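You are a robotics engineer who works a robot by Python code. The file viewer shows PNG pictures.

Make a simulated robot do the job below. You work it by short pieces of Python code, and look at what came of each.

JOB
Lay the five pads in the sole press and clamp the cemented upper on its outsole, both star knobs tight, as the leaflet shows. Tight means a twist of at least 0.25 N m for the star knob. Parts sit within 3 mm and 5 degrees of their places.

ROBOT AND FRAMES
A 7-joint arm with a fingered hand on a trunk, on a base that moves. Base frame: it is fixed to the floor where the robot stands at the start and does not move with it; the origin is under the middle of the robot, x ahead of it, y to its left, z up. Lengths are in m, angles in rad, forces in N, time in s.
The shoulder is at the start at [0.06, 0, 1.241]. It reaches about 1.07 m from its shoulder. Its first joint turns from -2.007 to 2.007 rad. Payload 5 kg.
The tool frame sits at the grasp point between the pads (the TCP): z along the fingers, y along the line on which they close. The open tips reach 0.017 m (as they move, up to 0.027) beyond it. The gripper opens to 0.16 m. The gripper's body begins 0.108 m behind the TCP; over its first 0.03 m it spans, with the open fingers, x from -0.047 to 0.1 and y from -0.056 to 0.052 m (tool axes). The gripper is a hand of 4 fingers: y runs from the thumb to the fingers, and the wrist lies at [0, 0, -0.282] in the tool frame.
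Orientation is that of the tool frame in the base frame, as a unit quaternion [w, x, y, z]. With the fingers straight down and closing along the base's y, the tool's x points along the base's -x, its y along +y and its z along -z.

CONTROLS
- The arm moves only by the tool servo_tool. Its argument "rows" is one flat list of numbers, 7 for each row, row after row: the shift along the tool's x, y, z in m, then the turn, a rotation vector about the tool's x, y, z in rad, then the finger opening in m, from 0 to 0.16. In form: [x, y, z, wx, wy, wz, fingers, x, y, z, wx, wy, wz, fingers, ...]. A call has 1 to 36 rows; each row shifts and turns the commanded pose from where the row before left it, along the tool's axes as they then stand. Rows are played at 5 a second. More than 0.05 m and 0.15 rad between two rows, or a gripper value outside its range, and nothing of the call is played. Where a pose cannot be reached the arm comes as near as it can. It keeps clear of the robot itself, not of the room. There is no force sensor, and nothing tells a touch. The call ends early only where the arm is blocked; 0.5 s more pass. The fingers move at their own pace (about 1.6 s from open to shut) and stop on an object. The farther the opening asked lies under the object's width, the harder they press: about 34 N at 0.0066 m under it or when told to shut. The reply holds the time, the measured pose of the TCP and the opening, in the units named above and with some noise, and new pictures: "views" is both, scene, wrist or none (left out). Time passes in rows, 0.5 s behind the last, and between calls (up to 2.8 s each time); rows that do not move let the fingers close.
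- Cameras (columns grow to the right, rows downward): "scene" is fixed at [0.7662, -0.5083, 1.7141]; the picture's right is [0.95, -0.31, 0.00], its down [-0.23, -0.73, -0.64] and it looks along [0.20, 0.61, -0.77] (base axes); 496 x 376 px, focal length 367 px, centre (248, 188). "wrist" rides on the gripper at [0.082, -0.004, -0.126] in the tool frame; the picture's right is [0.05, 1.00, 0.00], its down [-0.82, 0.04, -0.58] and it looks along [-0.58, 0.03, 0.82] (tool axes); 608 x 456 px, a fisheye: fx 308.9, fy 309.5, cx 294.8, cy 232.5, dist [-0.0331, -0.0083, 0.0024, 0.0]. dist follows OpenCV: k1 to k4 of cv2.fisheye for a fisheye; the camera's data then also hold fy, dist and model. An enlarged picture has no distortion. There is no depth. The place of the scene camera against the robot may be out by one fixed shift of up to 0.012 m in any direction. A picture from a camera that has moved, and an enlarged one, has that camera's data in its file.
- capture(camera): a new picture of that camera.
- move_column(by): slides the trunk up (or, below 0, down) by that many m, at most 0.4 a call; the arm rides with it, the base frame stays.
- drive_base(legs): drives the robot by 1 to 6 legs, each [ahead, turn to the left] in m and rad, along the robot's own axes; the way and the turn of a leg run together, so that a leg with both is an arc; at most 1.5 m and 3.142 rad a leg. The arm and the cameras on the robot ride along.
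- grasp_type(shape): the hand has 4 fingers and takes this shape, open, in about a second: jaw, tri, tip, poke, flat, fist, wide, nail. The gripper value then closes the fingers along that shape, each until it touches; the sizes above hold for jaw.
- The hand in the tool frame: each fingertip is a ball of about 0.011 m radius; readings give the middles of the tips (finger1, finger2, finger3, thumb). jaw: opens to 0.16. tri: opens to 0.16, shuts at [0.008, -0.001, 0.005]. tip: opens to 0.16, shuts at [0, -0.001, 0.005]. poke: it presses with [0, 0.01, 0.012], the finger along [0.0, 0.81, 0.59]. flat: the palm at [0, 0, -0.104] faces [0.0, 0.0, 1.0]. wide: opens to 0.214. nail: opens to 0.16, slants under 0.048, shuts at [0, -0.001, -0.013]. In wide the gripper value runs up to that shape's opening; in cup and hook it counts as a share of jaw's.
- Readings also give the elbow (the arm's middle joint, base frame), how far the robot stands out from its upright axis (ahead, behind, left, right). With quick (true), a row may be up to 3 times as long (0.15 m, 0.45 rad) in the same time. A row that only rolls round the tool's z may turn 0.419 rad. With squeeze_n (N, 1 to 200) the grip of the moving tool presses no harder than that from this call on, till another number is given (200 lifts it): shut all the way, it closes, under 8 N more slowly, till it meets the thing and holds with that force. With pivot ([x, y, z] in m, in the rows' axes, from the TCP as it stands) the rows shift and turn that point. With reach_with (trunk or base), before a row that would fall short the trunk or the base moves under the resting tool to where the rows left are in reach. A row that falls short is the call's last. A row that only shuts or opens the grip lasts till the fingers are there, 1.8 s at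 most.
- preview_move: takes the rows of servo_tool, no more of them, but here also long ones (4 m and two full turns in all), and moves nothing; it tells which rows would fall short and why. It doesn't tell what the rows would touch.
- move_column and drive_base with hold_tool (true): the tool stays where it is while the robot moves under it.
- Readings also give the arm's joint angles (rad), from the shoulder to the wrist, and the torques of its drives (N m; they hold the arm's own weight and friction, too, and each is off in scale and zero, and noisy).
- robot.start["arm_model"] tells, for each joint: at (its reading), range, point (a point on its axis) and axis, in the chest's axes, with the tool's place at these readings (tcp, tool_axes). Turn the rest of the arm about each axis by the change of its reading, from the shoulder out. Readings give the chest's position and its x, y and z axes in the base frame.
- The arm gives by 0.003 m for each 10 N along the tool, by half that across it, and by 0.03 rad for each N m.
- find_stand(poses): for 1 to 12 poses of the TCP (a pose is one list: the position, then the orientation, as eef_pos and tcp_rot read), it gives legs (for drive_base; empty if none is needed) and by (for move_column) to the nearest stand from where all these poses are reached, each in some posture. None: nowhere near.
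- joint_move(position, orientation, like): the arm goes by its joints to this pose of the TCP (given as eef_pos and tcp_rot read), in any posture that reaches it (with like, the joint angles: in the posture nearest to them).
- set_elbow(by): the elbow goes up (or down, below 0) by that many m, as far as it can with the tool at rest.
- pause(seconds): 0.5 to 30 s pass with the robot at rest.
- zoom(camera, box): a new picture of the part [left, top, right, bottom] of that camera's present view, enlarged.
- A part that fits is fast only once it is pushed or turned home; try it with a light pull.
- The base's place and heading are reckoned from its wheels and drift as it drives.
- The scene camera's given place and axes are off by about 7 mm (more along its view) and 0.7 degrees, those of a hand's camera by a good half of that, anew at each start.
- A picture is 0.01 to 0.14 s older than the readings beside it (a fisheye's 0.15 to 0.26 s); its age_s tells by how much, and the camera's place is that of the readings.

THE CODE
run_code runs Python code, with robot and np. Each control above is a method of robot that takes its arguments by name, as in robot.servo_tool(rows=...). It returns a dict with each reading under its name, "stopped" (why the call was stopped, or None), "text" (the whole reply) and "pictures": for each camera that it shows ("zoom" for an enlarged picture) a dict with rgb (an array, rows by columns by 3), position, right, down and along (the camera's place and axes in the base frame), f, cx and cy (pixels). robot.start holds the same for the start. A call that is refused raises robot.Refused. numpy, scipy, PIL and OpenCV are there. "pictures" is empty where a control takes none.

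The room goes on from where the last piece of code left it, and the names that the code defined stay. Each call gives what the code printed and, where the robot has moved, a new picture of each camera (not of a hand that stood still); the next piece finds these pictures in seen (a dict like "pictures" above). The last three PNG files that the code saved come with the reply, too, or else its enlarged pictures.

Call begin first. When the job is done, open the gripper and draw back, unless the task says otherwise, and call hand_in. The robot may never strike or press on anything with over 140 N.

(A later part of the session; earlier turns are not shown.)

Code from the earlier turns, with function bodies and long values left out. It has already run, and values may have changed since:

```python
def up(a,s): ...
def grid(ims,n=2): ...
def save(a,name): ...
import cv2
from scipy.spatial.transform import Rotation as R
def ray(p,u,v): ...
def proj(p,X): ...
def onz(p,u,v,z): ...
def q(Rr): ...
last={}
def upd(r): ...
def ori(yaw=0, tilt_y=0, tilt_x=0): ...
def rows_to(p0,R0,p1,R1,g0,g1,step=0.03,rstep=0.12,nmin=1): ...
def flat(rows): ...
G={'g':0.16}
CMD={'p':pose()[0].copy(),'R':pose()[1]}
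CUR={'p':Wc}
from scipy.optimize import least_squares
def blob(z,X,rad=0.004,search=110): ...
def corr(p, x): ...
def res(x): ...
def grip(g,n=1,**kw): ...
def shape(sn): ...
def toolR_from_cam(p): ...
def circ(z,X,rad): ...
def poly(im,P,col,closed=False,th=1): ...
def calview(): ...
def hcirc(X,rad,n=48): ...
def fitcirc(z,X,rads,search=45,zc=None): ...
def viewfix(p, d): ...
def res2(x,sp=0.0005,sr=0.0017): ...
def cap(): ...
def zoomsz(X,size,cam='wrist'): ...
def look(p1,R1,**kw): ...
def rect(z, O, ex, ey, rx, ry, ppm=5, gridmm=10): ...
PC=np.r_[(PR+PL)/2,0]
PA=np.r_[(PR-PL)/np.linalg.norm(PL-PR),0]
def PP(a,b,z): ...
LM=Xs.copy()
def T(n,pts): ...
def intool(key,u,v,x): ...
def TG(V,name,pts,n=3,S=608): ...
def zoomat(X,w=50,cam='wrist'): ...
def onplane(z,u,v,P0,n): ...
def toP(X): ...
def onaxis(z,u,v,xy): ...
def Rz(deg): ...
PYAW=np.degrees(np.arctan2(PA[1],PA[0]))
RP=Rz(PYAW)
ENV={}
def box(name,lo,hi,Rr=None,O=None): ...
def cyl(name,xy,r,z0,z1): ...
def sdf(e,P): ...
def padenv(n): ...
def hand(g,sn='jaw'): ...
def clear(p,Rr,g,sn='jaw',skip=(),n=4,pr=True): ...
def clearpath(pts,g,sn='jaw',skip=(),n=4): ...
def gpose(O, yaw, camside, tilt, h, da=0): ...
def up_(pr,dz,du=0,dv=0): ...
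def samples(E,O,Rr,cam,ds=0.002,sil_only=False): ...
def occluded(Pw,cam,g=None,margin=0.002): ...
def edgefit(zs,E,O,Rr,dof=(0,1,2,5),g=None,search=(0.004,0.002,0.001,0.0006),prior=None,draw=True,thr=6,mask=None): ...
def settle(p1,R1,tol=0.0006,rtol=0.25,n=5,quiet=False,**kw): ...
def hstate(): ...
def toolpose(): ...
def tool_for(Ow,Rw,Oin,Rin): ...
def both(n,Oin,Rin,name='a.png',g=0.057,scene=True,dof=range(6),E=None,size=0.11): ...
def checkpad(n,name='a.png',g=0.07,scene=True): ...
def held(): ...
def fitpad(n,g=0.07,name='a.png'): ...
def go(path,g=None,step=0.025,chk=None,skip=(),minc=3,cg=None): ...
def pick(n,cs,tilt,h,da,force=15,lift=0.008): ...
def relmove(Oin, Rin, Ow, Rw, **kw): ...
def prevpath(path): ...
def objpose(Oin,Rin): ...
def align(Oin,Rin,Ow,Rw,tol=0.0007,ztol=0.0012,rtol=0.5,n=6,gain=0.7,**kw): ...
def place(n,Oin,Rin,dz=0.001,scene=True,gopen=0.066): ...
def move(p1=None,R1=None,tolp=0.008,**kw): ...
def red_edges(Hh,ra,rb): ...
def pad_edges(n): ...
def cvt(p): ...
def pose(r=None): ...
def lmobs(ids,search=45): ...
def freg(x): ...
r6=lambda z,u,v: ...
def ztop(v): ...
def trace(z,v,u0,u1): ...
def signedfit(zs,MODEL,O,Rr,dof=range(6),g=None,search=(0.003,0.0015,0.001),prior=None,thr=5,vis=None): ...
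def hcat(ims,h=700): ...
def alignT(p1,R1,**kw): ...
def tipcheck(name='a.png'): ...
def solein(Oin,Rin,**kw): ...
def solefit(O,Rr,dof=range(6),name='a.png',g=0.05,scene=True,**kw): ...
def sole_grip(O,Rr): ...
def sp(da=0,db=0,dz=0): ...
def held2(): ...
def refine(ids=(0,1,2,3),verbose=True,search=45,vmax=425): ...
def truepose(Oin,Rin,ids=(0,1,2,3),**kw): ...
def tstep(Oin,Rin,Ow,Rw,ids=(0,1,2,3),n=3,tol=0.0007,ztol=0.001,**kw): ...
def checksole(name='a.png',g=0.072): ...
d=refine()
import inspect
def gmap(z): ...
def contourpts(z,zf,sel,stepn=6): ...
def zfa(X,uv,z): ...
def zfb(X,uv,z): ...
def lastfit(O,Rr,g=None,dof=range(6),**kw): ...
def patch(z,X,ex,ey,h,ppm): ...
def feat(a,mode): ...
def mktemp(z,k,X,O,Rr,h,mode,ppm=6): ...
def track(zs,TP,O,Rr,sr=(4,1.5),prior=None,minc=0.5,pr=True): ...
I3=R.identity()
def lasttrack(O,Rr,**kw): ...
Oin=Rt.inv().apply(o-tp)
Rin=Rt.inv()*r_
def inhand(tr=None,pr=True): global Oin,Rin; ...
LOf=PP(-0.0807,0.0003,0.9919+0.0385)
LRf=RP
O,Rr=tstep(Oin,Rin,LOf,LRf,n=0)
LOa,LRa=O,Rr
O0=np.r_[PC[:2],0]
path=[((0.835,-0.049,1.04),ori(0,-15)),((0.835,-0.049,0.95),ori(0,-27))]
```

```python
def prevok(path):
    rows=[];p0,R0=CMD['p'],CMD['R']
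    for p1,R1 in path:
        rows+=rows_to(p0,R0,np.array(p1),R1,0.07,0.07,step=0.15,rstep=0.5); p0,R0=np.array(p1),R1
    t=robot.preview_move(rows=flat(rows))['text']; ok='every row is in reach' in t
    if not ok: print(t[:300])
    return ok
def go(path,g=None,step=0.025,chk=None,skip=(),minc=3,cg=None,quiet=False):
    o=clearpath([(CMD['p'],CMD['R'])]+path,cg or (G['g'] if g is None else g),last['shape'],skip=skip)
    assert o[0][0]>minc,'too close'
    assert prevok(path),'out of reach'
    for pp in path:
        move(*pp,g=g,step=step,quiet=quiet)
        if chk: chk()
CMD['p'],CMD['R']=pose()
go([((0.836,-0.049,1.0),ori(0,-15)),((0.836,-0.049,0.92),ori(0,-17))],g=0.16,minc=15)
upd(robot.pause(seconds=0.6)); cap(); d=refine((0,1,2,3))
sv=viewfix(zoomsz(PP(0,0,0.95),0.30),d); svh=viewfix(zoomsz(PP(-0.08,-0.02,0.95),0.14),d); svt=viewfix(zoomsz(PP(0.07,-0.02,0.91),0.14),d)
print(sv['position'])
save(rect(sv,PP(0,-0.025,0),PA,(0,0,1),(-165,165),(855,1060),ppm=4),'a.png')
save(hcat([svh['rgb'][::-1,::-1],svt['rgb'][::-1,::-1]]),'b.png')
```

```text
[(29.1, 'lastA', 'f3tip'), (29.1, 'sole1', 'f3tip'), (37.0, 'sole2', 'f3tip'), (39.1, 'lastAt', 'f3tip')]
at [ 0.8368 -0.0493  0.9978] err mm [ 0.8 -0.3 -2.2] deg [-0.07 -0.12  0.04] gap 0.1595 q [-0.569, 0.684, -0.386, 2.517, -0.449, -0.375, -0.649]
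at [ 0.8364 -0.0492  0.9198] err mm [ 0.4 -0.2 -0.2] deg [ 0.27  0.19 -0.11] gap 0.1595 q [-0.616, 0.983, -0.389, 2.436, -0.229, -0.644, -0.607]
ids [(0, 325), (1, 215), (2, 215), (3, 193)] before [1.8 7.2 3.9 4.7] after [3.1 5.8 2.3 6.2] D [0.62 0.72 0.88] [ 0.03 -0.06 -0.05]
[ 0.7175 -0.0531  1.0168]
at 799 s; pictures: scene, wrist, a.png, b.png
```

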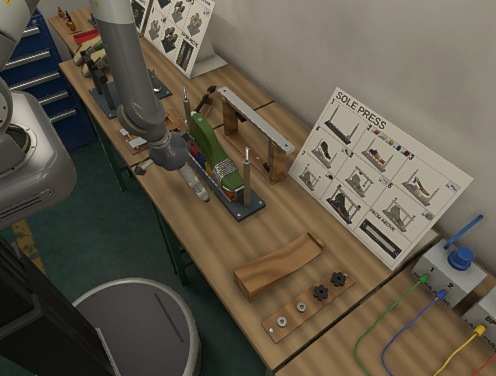

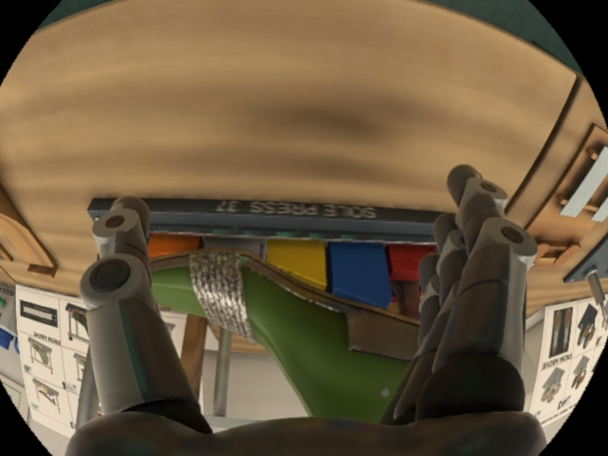

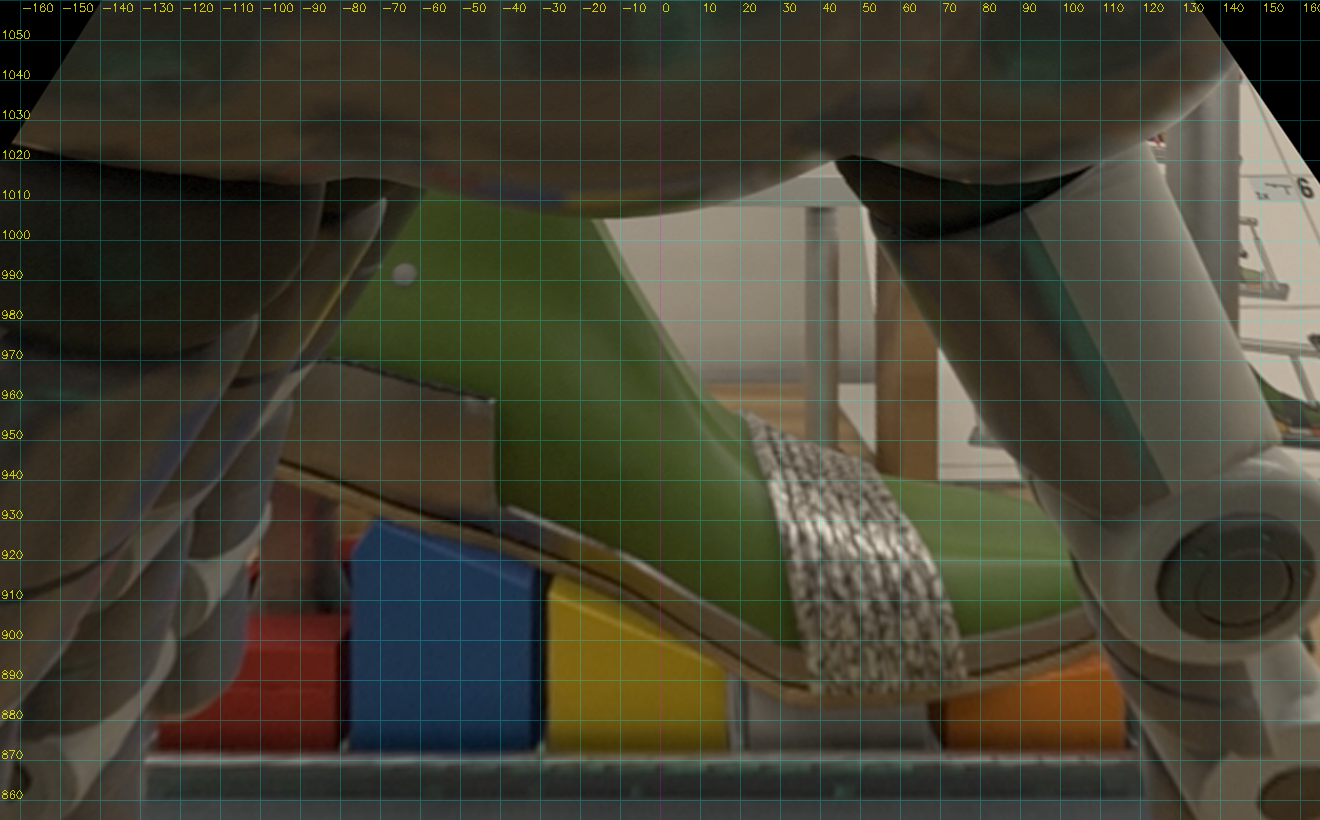

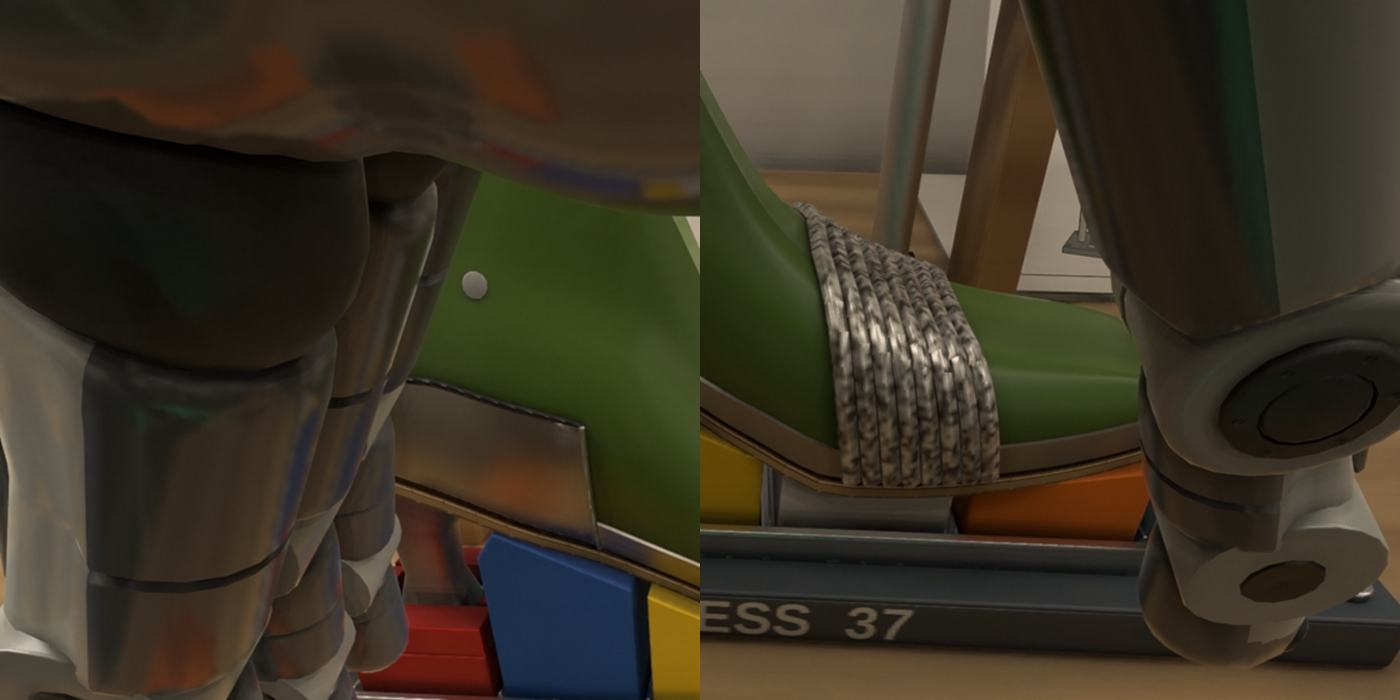

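```python
go([((0.836,0.045,0.955),ori(0,-15))],g=0.16,minc=15)
upd(robot.pause(seconds=0.6)); cap()
svh=zoomsz(PP(-0.09,-0.02,0.96),0.15)
save(rect(svh,PP(0,-0.0,0),PA,(0,0,1),(-165,-20),(880,1060),ppm=5),'a.png')
save(svh['rgb'][::-1,::-1],'b.png')
for k in ['standbase','upR','upL','bar','rod','rodfoot','heelblk','leaflet','leafbase','leafback']: print(k,ENV[k][0],ENV[k][1],ENV[k][3:] if ENV[k][0]=='b' else ENV[k][2:])
```

```text
[(29.0, 'sole1', 'f3tip'), (29.1, 'lastA', 'f3tip'), (36.8, 'sole2', 'f3tip'), (39.1, 'red', 'f3tip')]
at [0.8375 0.0411 0.9522] err mm [ 1.5 -3.9 -2.8] deg [-0.26  0.03 -0.1 ] gap 0.1595 q [-0.789, 0.831, -0.318, 2.391, -0.223, -0.332, -0.595]
standbase b [ 1.0835 -0.035   0.8545] (array([0.0315, 0.142 , 0.0025]),)
upR b [ 1.0825 -0.162   0.932 ] (array([0.0265, 0.01  , 0.08  ]),)
upL b [1.084  0.0925 0.932 ] (array([0.026 , 0.0095, 0.08  ]),)
bar b [ 1.083  -0.0355  1.0072] (array([0.017 , 0.1755, 0.0063]),)
rod c [ 1.082 -0.13 ] (0.007, 0.87, 1.0)
rodfoot b [ 1.082 -0.13   0.871] (array([0.018, 0.013, 0.014]),)
heelblk b [1.083  0.0275 0.985 ] (array([0.019 , 0.0275, 0.015 ]),)
leaflet b [ 1.1948 -0.386   0.9909] (array([0.155, 0.215, 0.004]),)
leafbase b [ 1.2165 -0.3855  0.854 ] (array([0.0965, 0.2145, 0.002 ]),)
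leafback b [ 1.299 -0.41   0.951] (array([0.014, 0.19 , 0.099]),)
at 801 s; pictures: scene, wrist, a.png, b.png
```

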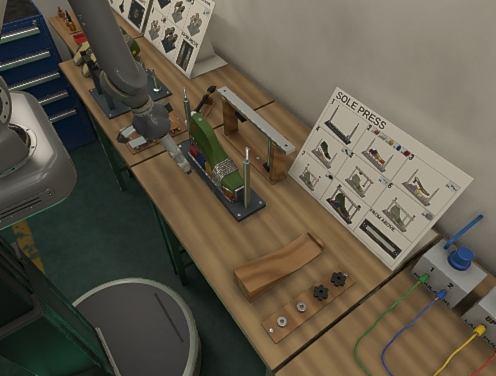

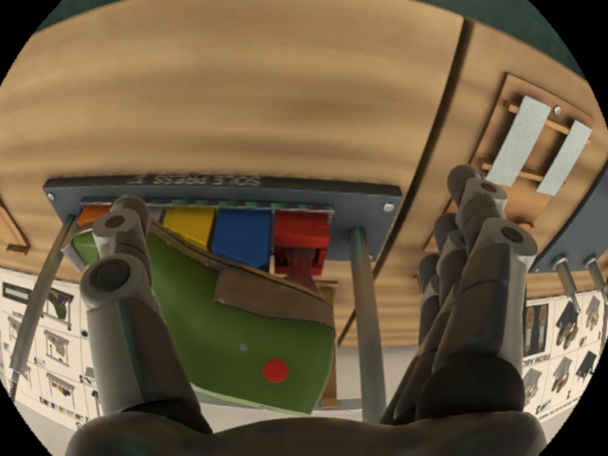

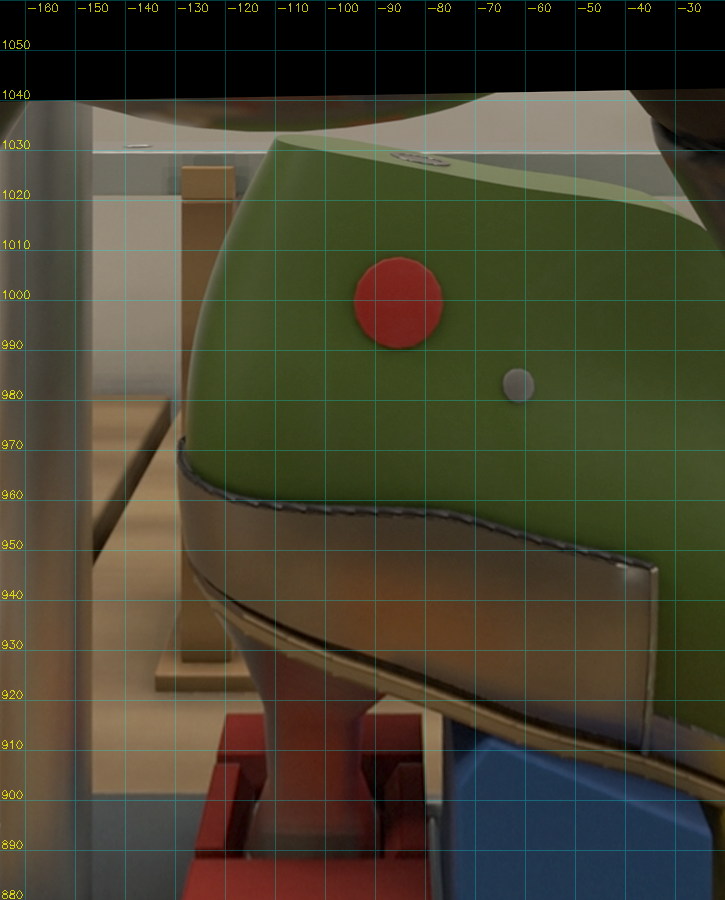

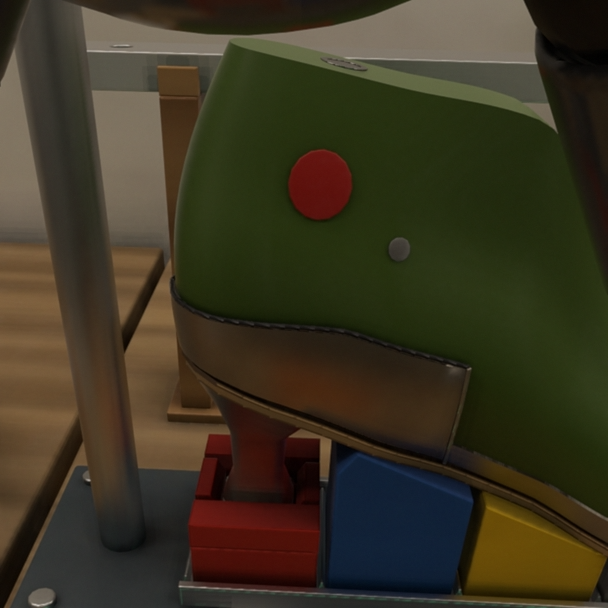

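```python
go([((0.836,0.03,1.03),ori(0,-10)),((0.86,0.0,1.16),ori(0,0)),((1.0,0.08,1.17),ori(0,10))],g=0.16,minc=15,quiet=True)
BV=[]
def barview(Xs):
    upd(robot.pause(seconds=0.6)); cap(); d=refine((0,1,2,3,4,5)); out=[viewfix(zoomsz(X,0.05),d) for X in Xs]; return out
HL=np.array([1.0835,0.1199,1.0135]); HR=np.array([1.0818,-0.1913,1.0135])
v1=barview([HL,LM[5]]); print(v1[0]['position'])
go([((1.10,0.11,1.13),ori(0,15))],quiet=True); v2=barview([HL,HL]); print(v2[0]['position'])
go([((1.10,-0.05,1.17),ori(0,15)),((1.0,-0.17,1.17),ori(0,10))],quiet=True); v3=barview([HR,LM[4]]); print(v3[0]['position'])
go([((1.09,-0.16,1.15),ori(0,15))],quiet=True); v4=barview([HR,HR]); print(v4[0]['position'])
save(grid([z['rgb'] for z in (v1[0],v2[0],v1[1],v3[0],v4[0],v3[1])],3),'a.png')
```

```text
[(43.6, 'thrL', 'f3tip'), (47.4, 'postL', 'f3tip'), (47.7, 'lastA', 'f3tip'), (47.9, 'other', 'f1tip')]
ids [(0, 1090), (1, 1117), (2, 1029), (3, 1040), (5, 820)] before [1.1 0.9 1.3 0.9 0.7] after [0.1 0.1 0.3 0.2 0.1] D [ 0.13 -0.26 -0.06] [-0.02 -0.08 -0.  ]
[0.9339 0.0755 1.312 ]
[(86.8, 'thrL', 'f1tip'), (92.0, 'wall', 'wrist'), (100.1, 'bar', 'thtip'), (113.6, 'heelblk', 'thtip')]
ids [(0, 611), (1, 1176), (2, 951), (3, 992)] before [1.8 1.9 1.7 1.6] after [0.1 0.1 0.  0. ] D [ 0.31 -0.26 -0.24] [-0.05 -0.1   0.07]
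[1.0465 0.1063 1.275 ]
[(92.0, 'wall', 'wrist'), (93.3, 'thrR', 'thtip'), (99.9, 'bar', 'thtip'), (113.4, 'heelblk', 'thtip')]
ids [(0, 1040), (1, 995), (2, 771), (3, 478), (4, 528), (5, 712)] before [1.2 1.1 0.9 0.8 0.9 0.6] after [0.1 0.1 0.4 0.4 0.1 0.1] D [-0.51 -0.23  0.01] [-0.06  0.03 -0.09]
[ 0.9355 -0.173   1.3114]
[(93.5, 'thrR', 'thtip'), (102.0, 'wall', 'wrist'), (113.2, 'bar', 'f3tip'), (124.9, 'postR', 'thtip')]
ids [(0, 185), (1, 1055), (2, 171), (3, 1062), (5, 1425)] before [ 9.   0.4 10.1  0.4  0.6] after [ 8.1  1.  10.3  0.5  0.1] D [-0.09  0.63 -0.69] [-0.07  0.06 -0.12]
[ 1.0376 -0.1624  1.2967]
at 815 s; pictures: scene, wrist, a.png
```

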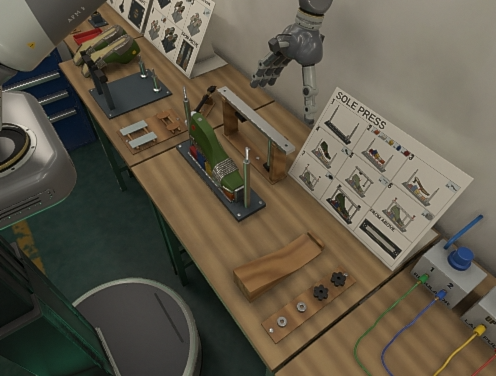

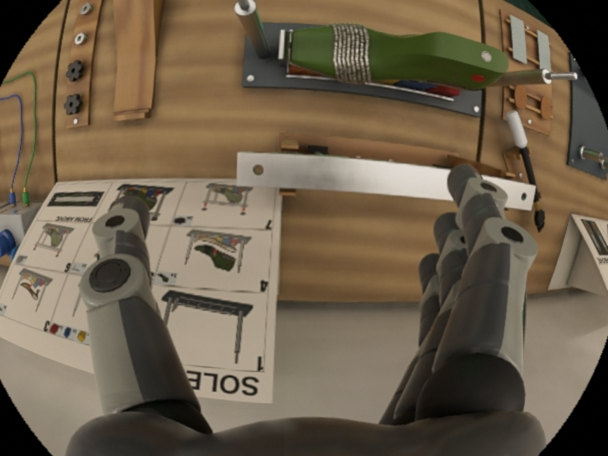

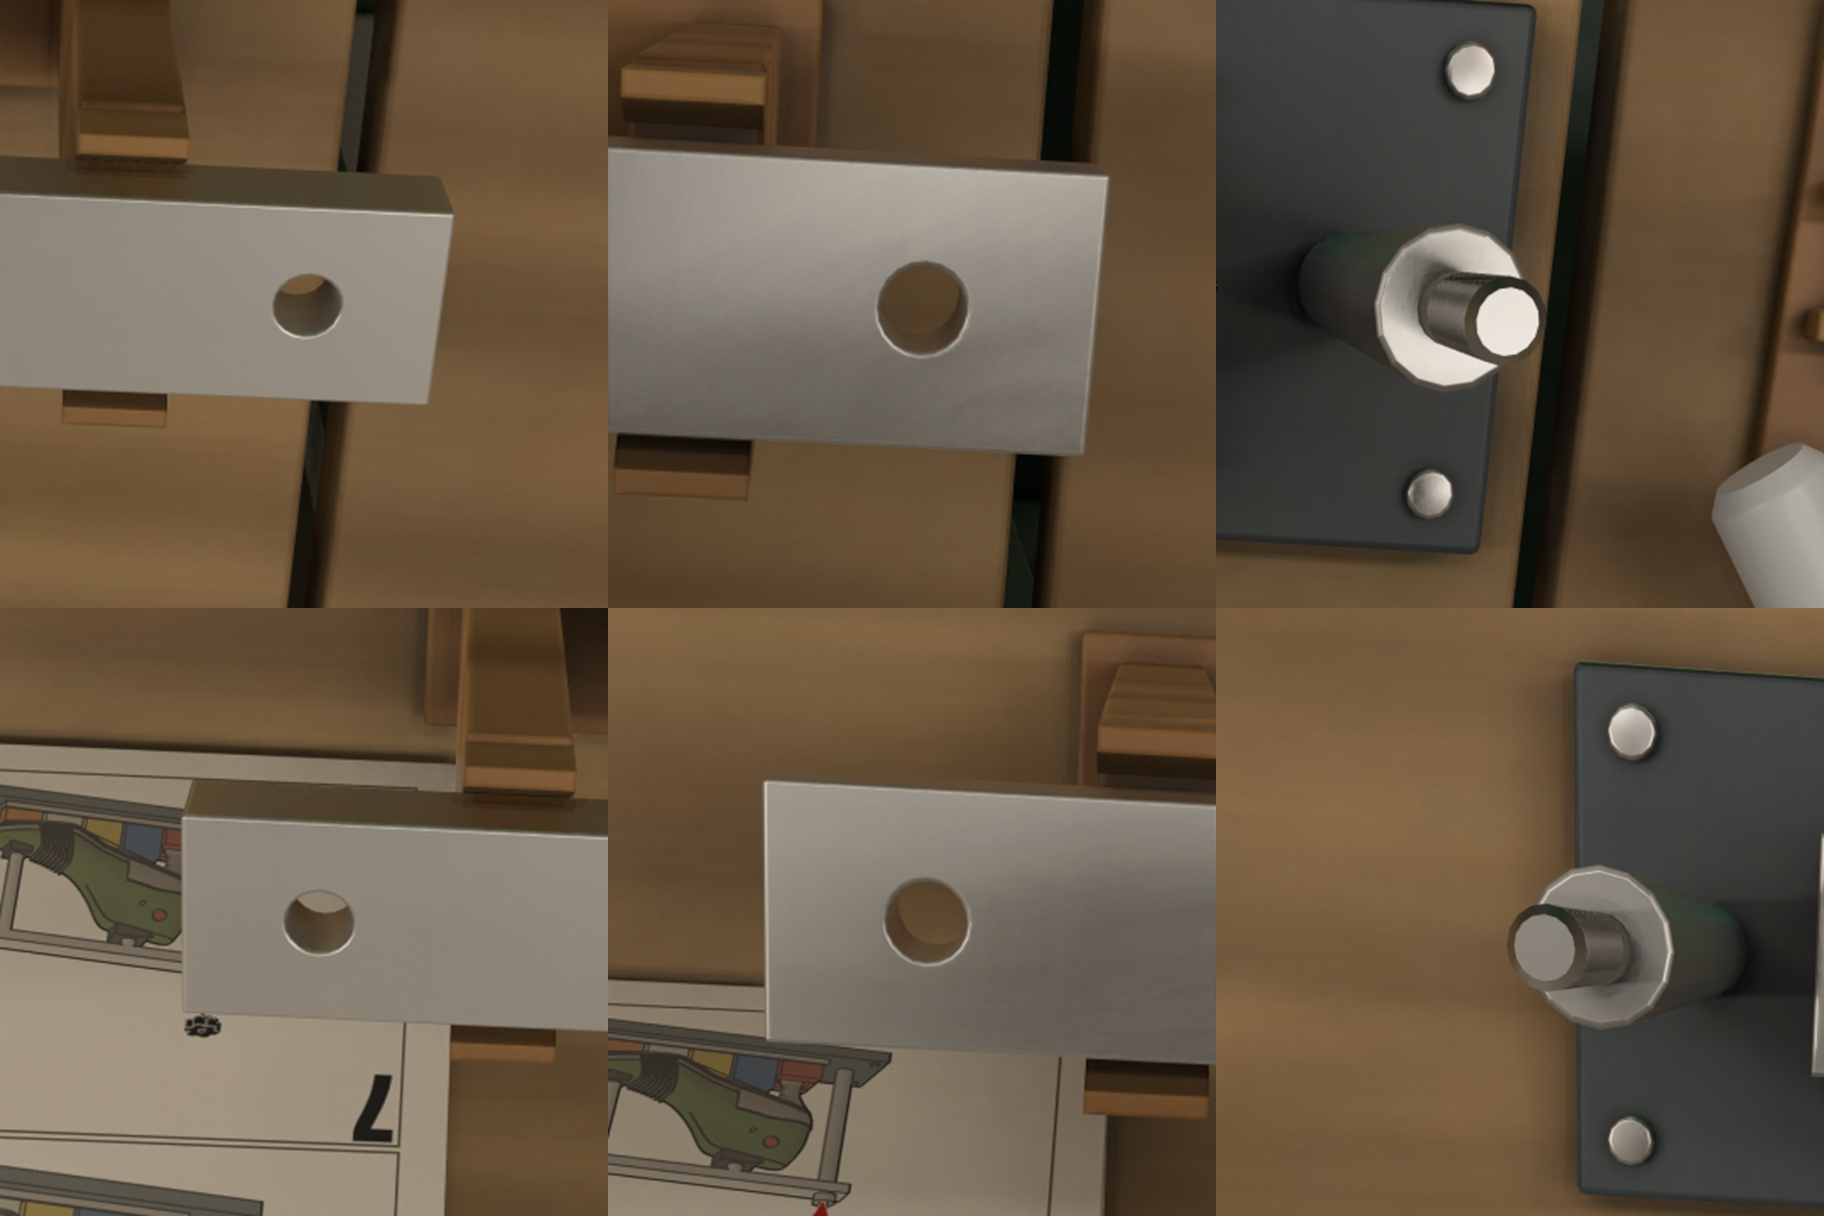

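```python
def holec(z,X,rads=np.arange(0.0046,0.0058,0.0001)):
    return fitcirc(z,X,list(rads),search=30)
res={}
for nm,zs,X in (('L',(v1[0],v2[0]),HL),('R',(v3[0],v4[0]),HR)):
    bs=[holec(z,X) for z in zs]; print(nm,bs)
    res[nm]=[(z,b[1]) for z,b in zip(zs,bs)]
    print([onz(z,*b[1],1.0135) for z,b in zip(zs,bs)])
cor={'L-':[(v1[0],(453,214)),(v2[0],(1108.5-608,177))],'L+':[(v1[0],(428,404)),(v2[0],(1082-608,454))],'R-':[(v3[0],(183,817-608)),(v4[0],(765-608,781.5-608))],'R+':[(v3[0],(184,1011-608)),(v4[0],(767-608,1040-608))]}
def tri2(obs):
    A=np.zeros((3,3));b=np.zeros(3)
    for z,uv in obs:
        o,d=ray(z,*uv); M=np.eye(3)-np.outer(d,d); A+=M;b+=M@o
    return np.linalg.solve(A,b)
for k,o in {**res,**cor}.items(): print(k,tri2(o))
```

```text
L [(np.float32(969.44403), array([306.7561, 305.426 ]), np.float64(0.005100000000000001), array([[303.5935, 335.9906],
       [308.0758, 335.9031],
       [312.536 , 335.2975],
       [316.8994, 334.1838],
       [321.0925, 332.5803],
       [325.0446, 330.5135],
       [328.6891, 328.0177],
       [331.9639, 325.1343],
       [334.8131, 321.9113],
       [337.1877, 318.4025],
       [339.0462, 314.6669],
       [340.3561, 310.7673],
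       [341.0935, 306.77  ],
       [341.2444, 302.7428],
       [340.8047, 298.7548],
       [339.7806, 294.8744],
       [338.1882, 291.1688],
       [336.0536, 287.7023],
       [333.4125, 284.5353],
       [330.3096, 281.7235],
       [326.798 , 279.3161],
       [322.9381, 277.3558],
       [318.7965, 275.8772],
       [314.4453, 274.9066],
       [309.9601, 274.4612],
       [305.4191, 274.5491],
       [300.9015, 275.1687],
       [296.4862, 276.3091],
       [292.2499, 277.95  ],
       [288.2663, 280.0624],
       [284.6044, 282.6089],
       [281.3273, 285.5448],
       [278.491 , 288.8184],
       [276.1437, 292.3723],
       [274.325 , 296.1447],
       [273.0648, 300.0701],
       [272.3835, 304.0806],
       [272.2913, 308.1073],
       [272.7883, 312.0813],
       [273.8644, 315.9351],
       [275.5   , 319.6033],
       [277.666 , 323.0242],
       [280.3246, 326.1403],
       [283.4298, 328.8998],
       [286.9285, 331.2566],
       [290.7611, 333.1717],
       [294.8628, 334.6136],
       [299.1644, 335.5583]])), (np.float32(943.93646), array([314.3689, 307.7635]), np.float64(0.0052000000000000015), array([[311.6257, 353.6268],
       [317.5535, 353.5189],
       [323.4276, 352.6335],
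       [329.1497, 350.9852],
       [334.6235, 348.6011],
       [339.757 , 345.5205],
       [344.4635, 341.7943],
       [348.6629, 337.4843],
       [352.2836, 332.662 ],
       [355.2631, 327.4078],
       [357.5493, 321.8098],
       [359.1018, 315.9622],
       [359.8922, 309.9639],
       [359.9048, 303.9171],
       [359.1374, 297.9251],
       [357.6009, 292.0909],
       [355.3199, 286.5155],
       [352.3317, 281.2957],
       [348.6864, 276.5227],
       [344.4457, 272.2803],
       [339.6822, 268.6433],
       [334.4777, 265.6759],
       [328.9225, 263.431 ],
       [323.113 , 261.9484],
       [317.1506, 261.2546],
       [311.1392, 261.3621],
       [305.184 , 262.2691],
       [299.3889, 263.9595],
       [293.8549, 266.4032],
       [288.6783, 269.5569],
       [283.9488, 273.3648],
       [279.7479, 277.7595],
       [276.1474, 282.6637],
       [273.2085, 287.9915],
       [270.9803, 293.6496],
       [269.4994, 299.5399],
       [268.7894, 305.5604],
       [268.8604, 311.6077],
       [269.7089, 317.5782],
       [271.3185, 323.3703],
       [273.6596, 328.8862],
       [276.6909, 334.0328],
       [280.3592, 338.7241],
       [284.6014, 342.8818],
       [289.3447, 346.4369],
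       [294.5087, 349.3307],
       [300.0058, 351.5155],
       [305.7436, 352.9554]]))]
[array([1.0846, 0.1203, 1.0135]), array([1.084 , 0.1205, 1.0135])]
R [(np.float32(851.0236), array([319.784 , 313.4574]), np.float64(0.005100000000000001), array([[319.2943, 344.6187],
       [323.8344, 344.539 ],
       [328.306 , 343.9309],
       [332.6341, 342.8044],
       [336.746 , 341.1781],
       [340.5723, 339.0788],
       [344.0482, 336.5414],
       [347.1147, 333.6079],
       [349.7191, 330.3272],
       [351.8165, 326.754 ],
       [353.3702, 322.9483],
       [354.3525, 318.9743],
       [354.7452, 314.8993],
       [354.5402, 310.7927],
       [353.7394, 306.7247],
       [352.355 , 302.7653],
       [350.4096, 298.9829],
       [347.9352, 295.4432],
       [344.9735, 292.208 ],
       [341.5748, 289.334 ],
       [337.7974, 286.8717],
       [333.7063, 284.8645],
       [329.3723, 283.3482],
       [324.8708, 282.3494],
       [320.2801, 281.8861],
       [315.6803, 281.9665],
       [311.1516, 282.5892],
       [306.773 , 283.7431],
       [302.6208, 285.4079],
       [298.7669, 287.554 ],
       [295.2781, 290.1434],
       [292.2143, 293.1306],
       [289.6279, 296.4631],
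       [287.5627, 300.0825],
       [286.0532, 303.9256],
       [285.124 , 307.9259],
       [284.7897, 312.0141],
       [285.0545, 316.12  ],
       [285.9124, 320.1735],
       [287.3472, 324.1055],
       [289.333 , 327.8494],
       [291.835 , 331.3422],
       [294.8096, 334.5253],
       [298.2056, 337.3457],
       [301.9649, 339.7563],
       [306.0238, 341.7172],
       [310.3136, 343.1961],
       [314.7621, 344.1686]])), (np.float32(879.41736), array([318.2622, 313.2742]), np.float64(0.005100000000000001), array([[318.0895, 354.6441],
       [323.461 , 354.5328],
       [328.7445, 353.7199],
       [333.8513, 352.2188],
       [338.6952, 350.0544],
       [343.1948, 347.2625],
       [347.2737, 343.8894],
       [350.8626, 339.9912],
       [353.9   , 335.6327],
       [356.3335, 330.887 ],
       [358.1205, 325.8336],
       [359.2291, 320.558 ],
       [359.639 , 315.1493],
       [359.3414, 309.6997],
       [358.3396, 304.3023],
       [356.6492, 299.0501],
       [354.2976, 294.0337],
       [351.3238, 289.3401],
       [347.7779, 285.0512],
       [343.7202, 281.242 ],
       [339.2201, 277.9795],
       [334.3551, 275.3212],
       [329.2095, 273.3141],
       [323.8725, 271.9939],
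       [318.437 , 271.3839],
       [312.9977, 271.4951],
       [307.6494, 272.3256],
       [302.4854, 273.8607],
       [297.5954, 276.0733],
       [293.0643, 278.9242],
       [288.9704, 282.3632],
       [285.3841, 286.3297],
       [282.3668, 290.7541],
       [279.9696, 295.559 ],
       [278.2324, 300.6607],
       [277.1837, 305.9706],
       [276.84  , 311.3971],
       [277.2054, 316.8468],
       [278.2719, 322.2265],
       [280.0197, 327.4447],
       [282.4173, 332.4129],
       [285.4227, 337.0475],
       [288.9835, 341.2705],
       [293.0386, 345.0114],
       [297.5186, 348.2079],
       [302.3473, 350.8071],
       [307.4432, 352.7658],
       [312.7201, 354.0519]]))]
[array([ 1.0826, -0.19  ,  1.0135]), array([ 1.0814, -0.1899,  1.0135])]
L [1.0839 0.1203 1.0149]
R [ 1.0809 -0.1897  1.0169]
L- [1.0686 0.1402 1.014 ]
L+ [1.0997 0.1399 1.015 ]
R- [ 1.0652 -0.2091  1.0171]
R+ [ 1.0963 -0.2093  1.0171]
at 815 s; pictures: none, as the robot has not moved
```

```python
BO=np.array([1.0828,-0.0348,1.0145]); BR=R.from_euler('z',-90.44,degrees=True)
Rb=ori(PYAW,4); GA=0.006
Ph=PP(GA,0,1.117)
go([((1.02,-0.10,1.18),ori(-45,8)),(Ph+[0,0,0.05],Rb),(Ph,Rb)],g=0.035,quiet=True)
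upd(robot.pause(seconds=0.6)); tp,Rt=toolpose(); d=refine((0,1,2,3,4,5)); print(tp,pose()[0])
dry=viewfix(CUR['p'],d); im=up(dry['rgb'],2)
for a in np.arange(-0.175,0.176,0.005):
    for b in (-0.0156,0.0156):
        u,v=proj(dry,PP(a,b,1.118))[0]*2; cv2.circle(im,(int(u),int(v)),1,(255,0,255),-1)
save(im,'a.png')
```

```text
[(69.4, 'lastAt', 'f1tip'), (101.5, 'wall', 'wrist'), (102.5, 'lastA', 'f2tip'), (108.4, 'thrR', 'f3tip')]
ids [(0, 1150), (1, 1135), (4, 1112)] before [1.6 1.6 1.5] after [0.1 0.1 0.1] D [ 0.24 -0.37  1.17] [-0.03 -0.08  0.03]
[ 0.937  -0.0554  1.1163] [ 0.938  -0.0565  1.1175]
at 821 s; pictures: scene, wrist, a.png
```

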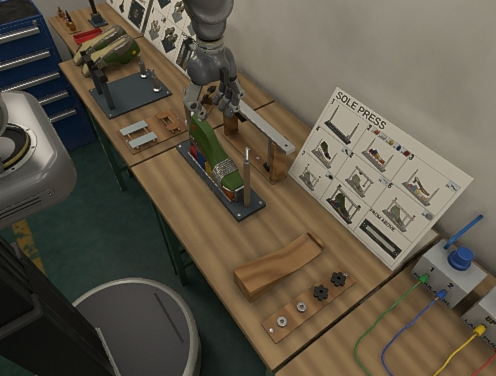

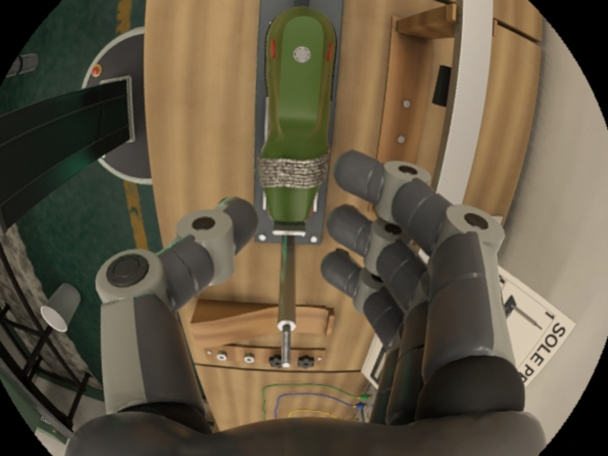

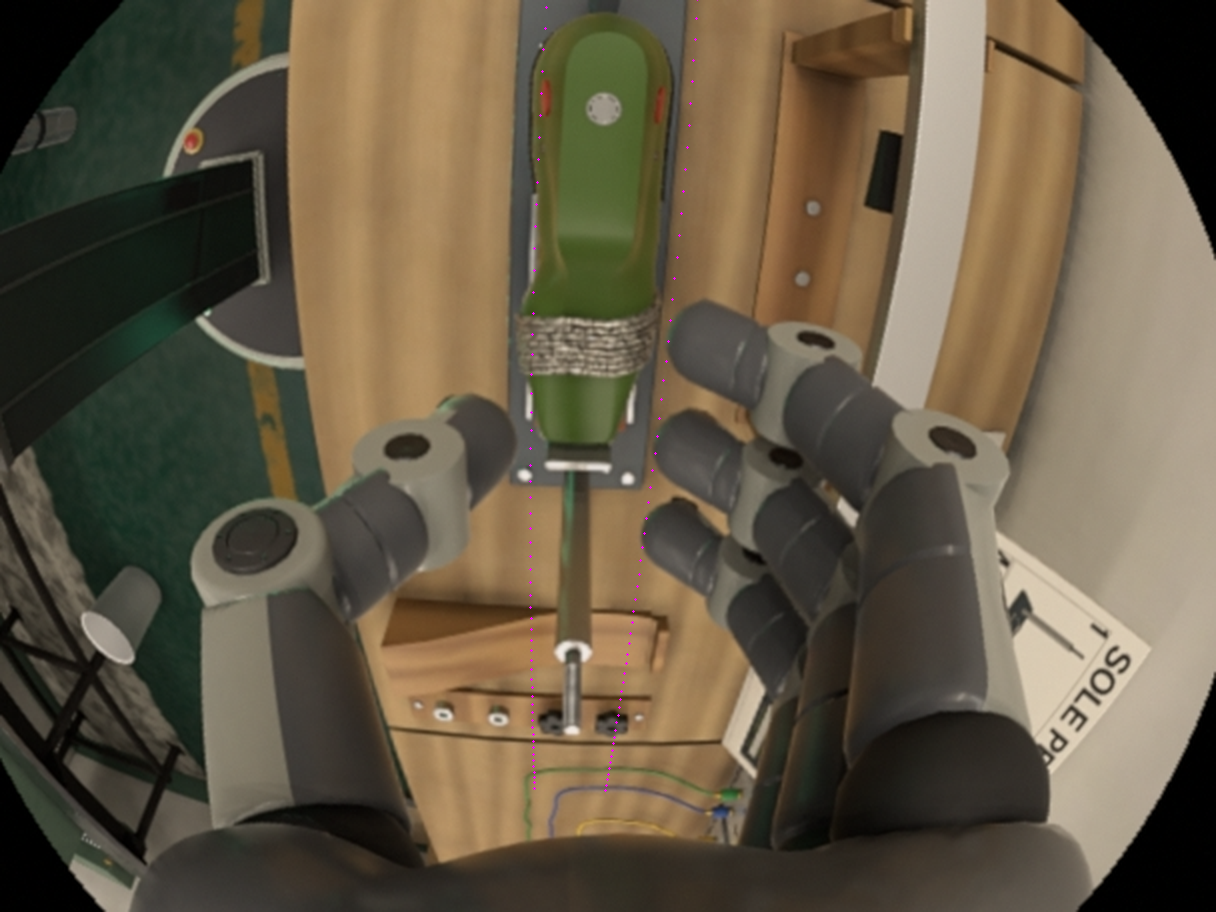

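```python
z=viewfix(zoomat(LOa,40),d); b=fitcirc(z,LOa,[0.006,0.0062],search=30); print('plug seen',onz(z,*b[1],LOa[2]),LOa)
def mkland(pic,d,pts):
    T=[]
    for (u,v),zz,hpx in pts:
        X=onz(pic,u/2,v/2,zz) if np.isscalar(zz) else onplane(pic,u/2,v/2,*zz)
        z=viewfix(zoomat(X,50),d); D=np.linalg.norm(X-pic['position']); mmpp=D/309*1000
        t=mktemp(z,len(T),X,np.zeros(3),I3,hpx*mmpp,'tex',ppm=5/mmpp); t['mmpp']=mmpp; T.append(t)
    return T
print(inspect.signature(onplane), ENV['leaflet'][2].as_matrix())
nl=ENV['leaflet'][2].apply([0,0,1.])
DL=mkland(dry,d,[((812,208),0.858,7),((802,279),0.858,7),((790,42),0.857,8),((418,706),0.860,5),((443,712),0.8705,7),((497,717),0.8705,7),((639,718),0.860,5),((192,140),0.30,9),((240,170),0.30,12),((1110,675),1.10,14),((733,795),0.89,9)])
print([t['X'].round(3) for t in DL])
def landfix(T,pr=True,minc=0.6,spx=4):
    ob=[]
    for t in T:
        u,v=proj(CUR['p'],t['X'])[0]
        if not(10<u<598 and 10<v<420): ob.append(None); continue
        z=zoomat(t['X'],50); s_=spx*t['mmpp']
        I=feat(patch(z,t['X'],t['ex'],t['ey'],t['h']+s_,t['ppm']),t['mode']); C=cv2.matchTemplate(I,t['T'],cv2.TM_CCOEFF_NORMED)
        j,i=np.unravel_index(C.argmax(),C.shape); c=C[j,i]
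        if c<minc or min(i,j)==0 or i==C.shape[1]-1 or j==C.shape[0]-1: ob.append(None); continue
        dx=i+0.5*(C[j,i-1]-C[j,i+1])/(C[j,i-1]-2*c+C[j,i+1]-1e-9)-(C.shape[1]-1)/2; dy=j+0.5*(C[j-1,i]-C[j+1,i])/(C[j-1,i]-2*c+C[j+1,i]-1e-9)-(C.shape[0]-1)/2
        Y=t['X']+(dx*t['ex']+dy*t['ey'])/t['ppm']/1000; ob.append((t['X'],z,proj(z,Y)[0],c,t['mmpp']))
    def f(d):
        out=[]
        for b in ob:
            if b is not None: o,dd=ray(viewfix(b[1],d),*b[2]); e=b[0]-o; out+=list((e-dd*(e@dd))/(0.00012*b[4]))
        return np.r_[out,d[:3]/0.0015,d[3:]/0.003]
    s=least_squares(f,np.zeros(6),loss='soft_l1',x_scale=0.001)
    if pr: print('land ncc',[None if b is None else round(float(b[3]),2) for b in ob],'res px',np.linalg.norm(s.fun[:-6].reshape(-1,3)*.12,axis=1).round(2),'D',(s.x[:3]*1000).round(2),np.degrees(s.x[3:]).round(2))
    return s.x
move(Ph+[0.002,0.003,-0.003],quiet=True); upd(robot.pause(seconds=0.6)); cap(); d1=refine((0,1,4)); d2=landfix(DL)
def fixpt(X,d):
    p=CUR['p']; Rt=toolR_from_cam(p); piv=p['position']+Rt.apply([-0.082,0.004,-0.15]); return piv+R.from_rotvec(d[3:]).apply(np.array(X)-piv)+d[:3]
for X in (LM[4],LM[5]): print((fixpt(X,d1)-fixpt(X,d2))*1000)
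```

```text
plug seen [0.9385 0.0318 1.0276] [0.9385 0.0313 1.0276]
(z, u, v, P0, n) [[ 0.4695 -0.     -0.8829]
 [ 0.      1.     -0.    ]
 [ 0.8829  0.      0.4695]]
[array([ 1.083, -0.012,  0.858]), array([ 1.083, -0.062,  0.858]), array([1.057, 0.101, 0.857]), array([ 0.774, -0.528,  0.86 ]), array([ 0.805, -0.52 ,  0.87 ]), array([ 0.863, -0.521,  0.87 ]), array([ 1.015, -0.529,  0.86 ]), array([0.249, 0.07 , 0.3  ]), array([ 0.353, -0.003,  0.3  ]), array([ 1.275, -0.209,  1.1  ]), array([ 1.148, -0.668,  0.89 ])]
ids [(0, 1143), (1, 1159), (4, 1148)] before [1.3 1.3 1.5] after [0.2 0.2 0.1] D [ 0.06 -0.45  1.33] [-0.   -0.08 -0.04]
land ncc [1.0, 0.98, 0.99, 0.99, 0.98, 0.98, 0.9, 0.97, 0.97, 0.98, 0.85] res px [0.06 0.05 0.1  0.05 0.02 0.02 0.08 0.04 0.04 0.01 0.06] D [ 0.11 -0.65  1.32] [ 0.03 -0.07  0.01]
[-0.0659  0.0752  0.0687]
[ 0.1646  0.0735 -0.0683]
at 823 s; pictures: scene, wrist, 1627_zoom.png, 1628_zoom.png, 1629_zoom.png
```

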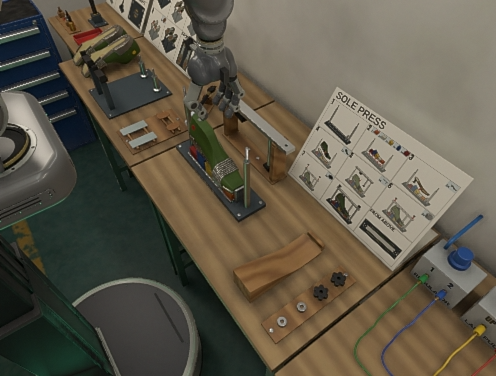

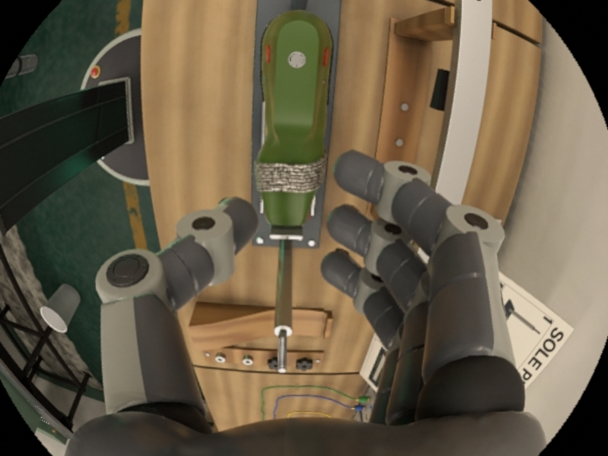

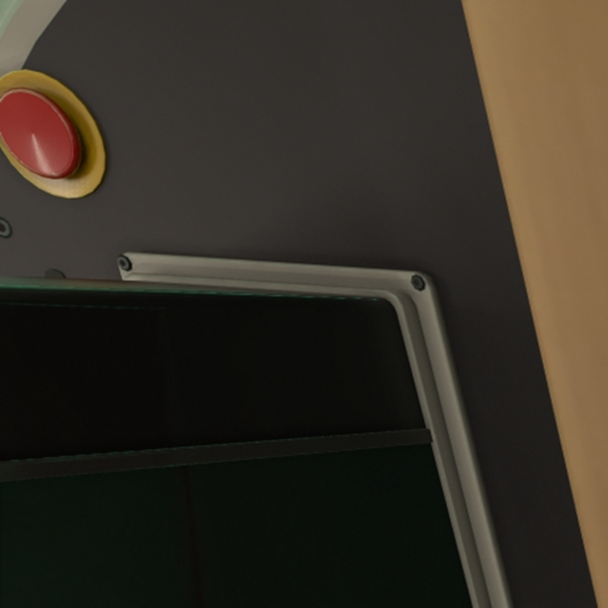

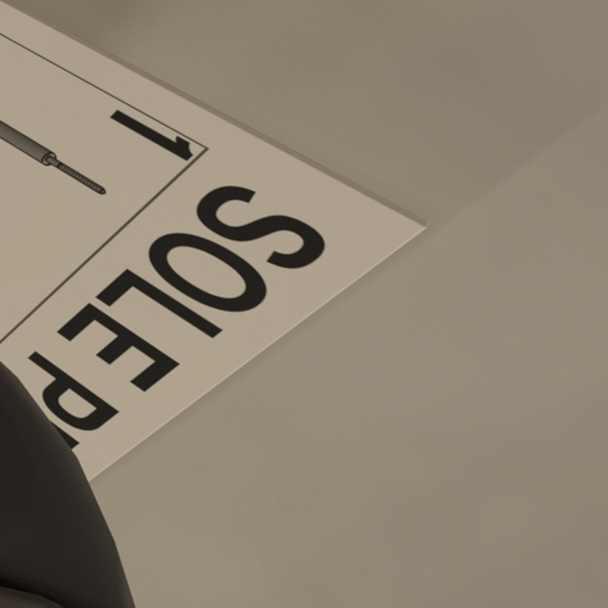

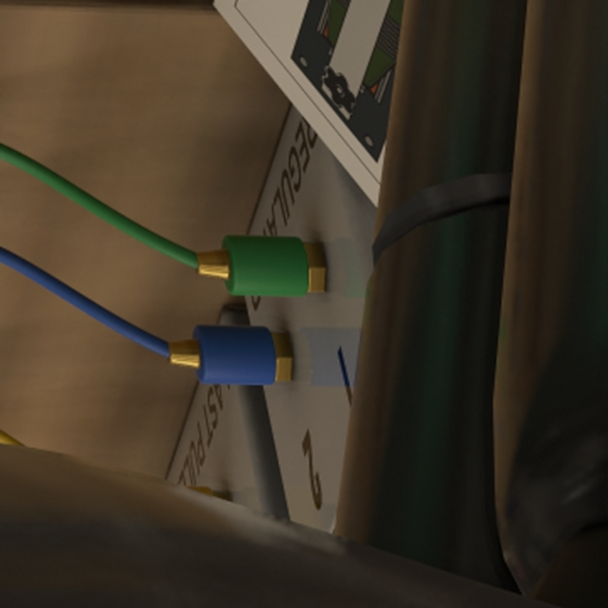

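```python
sR=zoomat(LM[4],40,'scene'); sL=zoomat(LM[5],40,'scene')
ims=[]
for z,X in ((sR,LM[4]),(sL,LM[5])):
    b=fitcirc(z,X,[0.0032],search=30); print(b[0],b[1]-proj(z,X)[0],onz(z,*b[1],X[2])-X)
    im=z['rgb'].copy()
    for u,v in b[3][::4]: cv2.circle(im,(int(u),int(v)),0,(255,0,255),-1)
    ims.append(im)
save(hcat(ims),'a.png')
Rg=ori(-90.44,4); Pg=BO+BR.apply([GA,0,0])+np.array([0,0,-0.006+0.0045])
print(Pg); clearpath([(Pg+[0,0,0.05],Rg),(Pg,Rg)],0.06,skip=('bar',))
go([(Ph+[0,0,0.02],Rb),(Pg+[0,0,0.10],Rg),(Pg+[0,0,0.04],Rg)],g=0.06,quiet=True)
upd(robot.pause(seconds=0.6)); tp,Rt=toolpose(); d=refine((0,1,2,3,4,5)); print(tp)
```

```text
674.23505 [22. 13.] [ 0.0018 -0.0072  0.    ]
603.9541 [1. 0.] [ 0.0002 -0.0002  0.    ]
[ 1.0828 -0.0408  1.013 ]
[(15.1, 'heelblk', 'f1tip'), (46.4, 'lastAt', 'th'), (54.5, 'lastA', 'th'), (54.6, 'rod', 'f3tip')]
[(28.3, 'bar', 'f3tip'), (43.9, 'heelblk', 'f1tip'), (66.0, 'lastAt', 'th'), (68.4, 'rod', 'f3tip')]
ids [(0, 244), (1, 260), (4, 336)] before [9.5 8.5 3.8] after [5.8 4.5 0. ] D [-1.96 -0.01 -1.07] [0.   0.98 0.66]
[ 1.0832 -0.0421  1.0537]
at 827 s; pictures: scene, wrist, a.png
```

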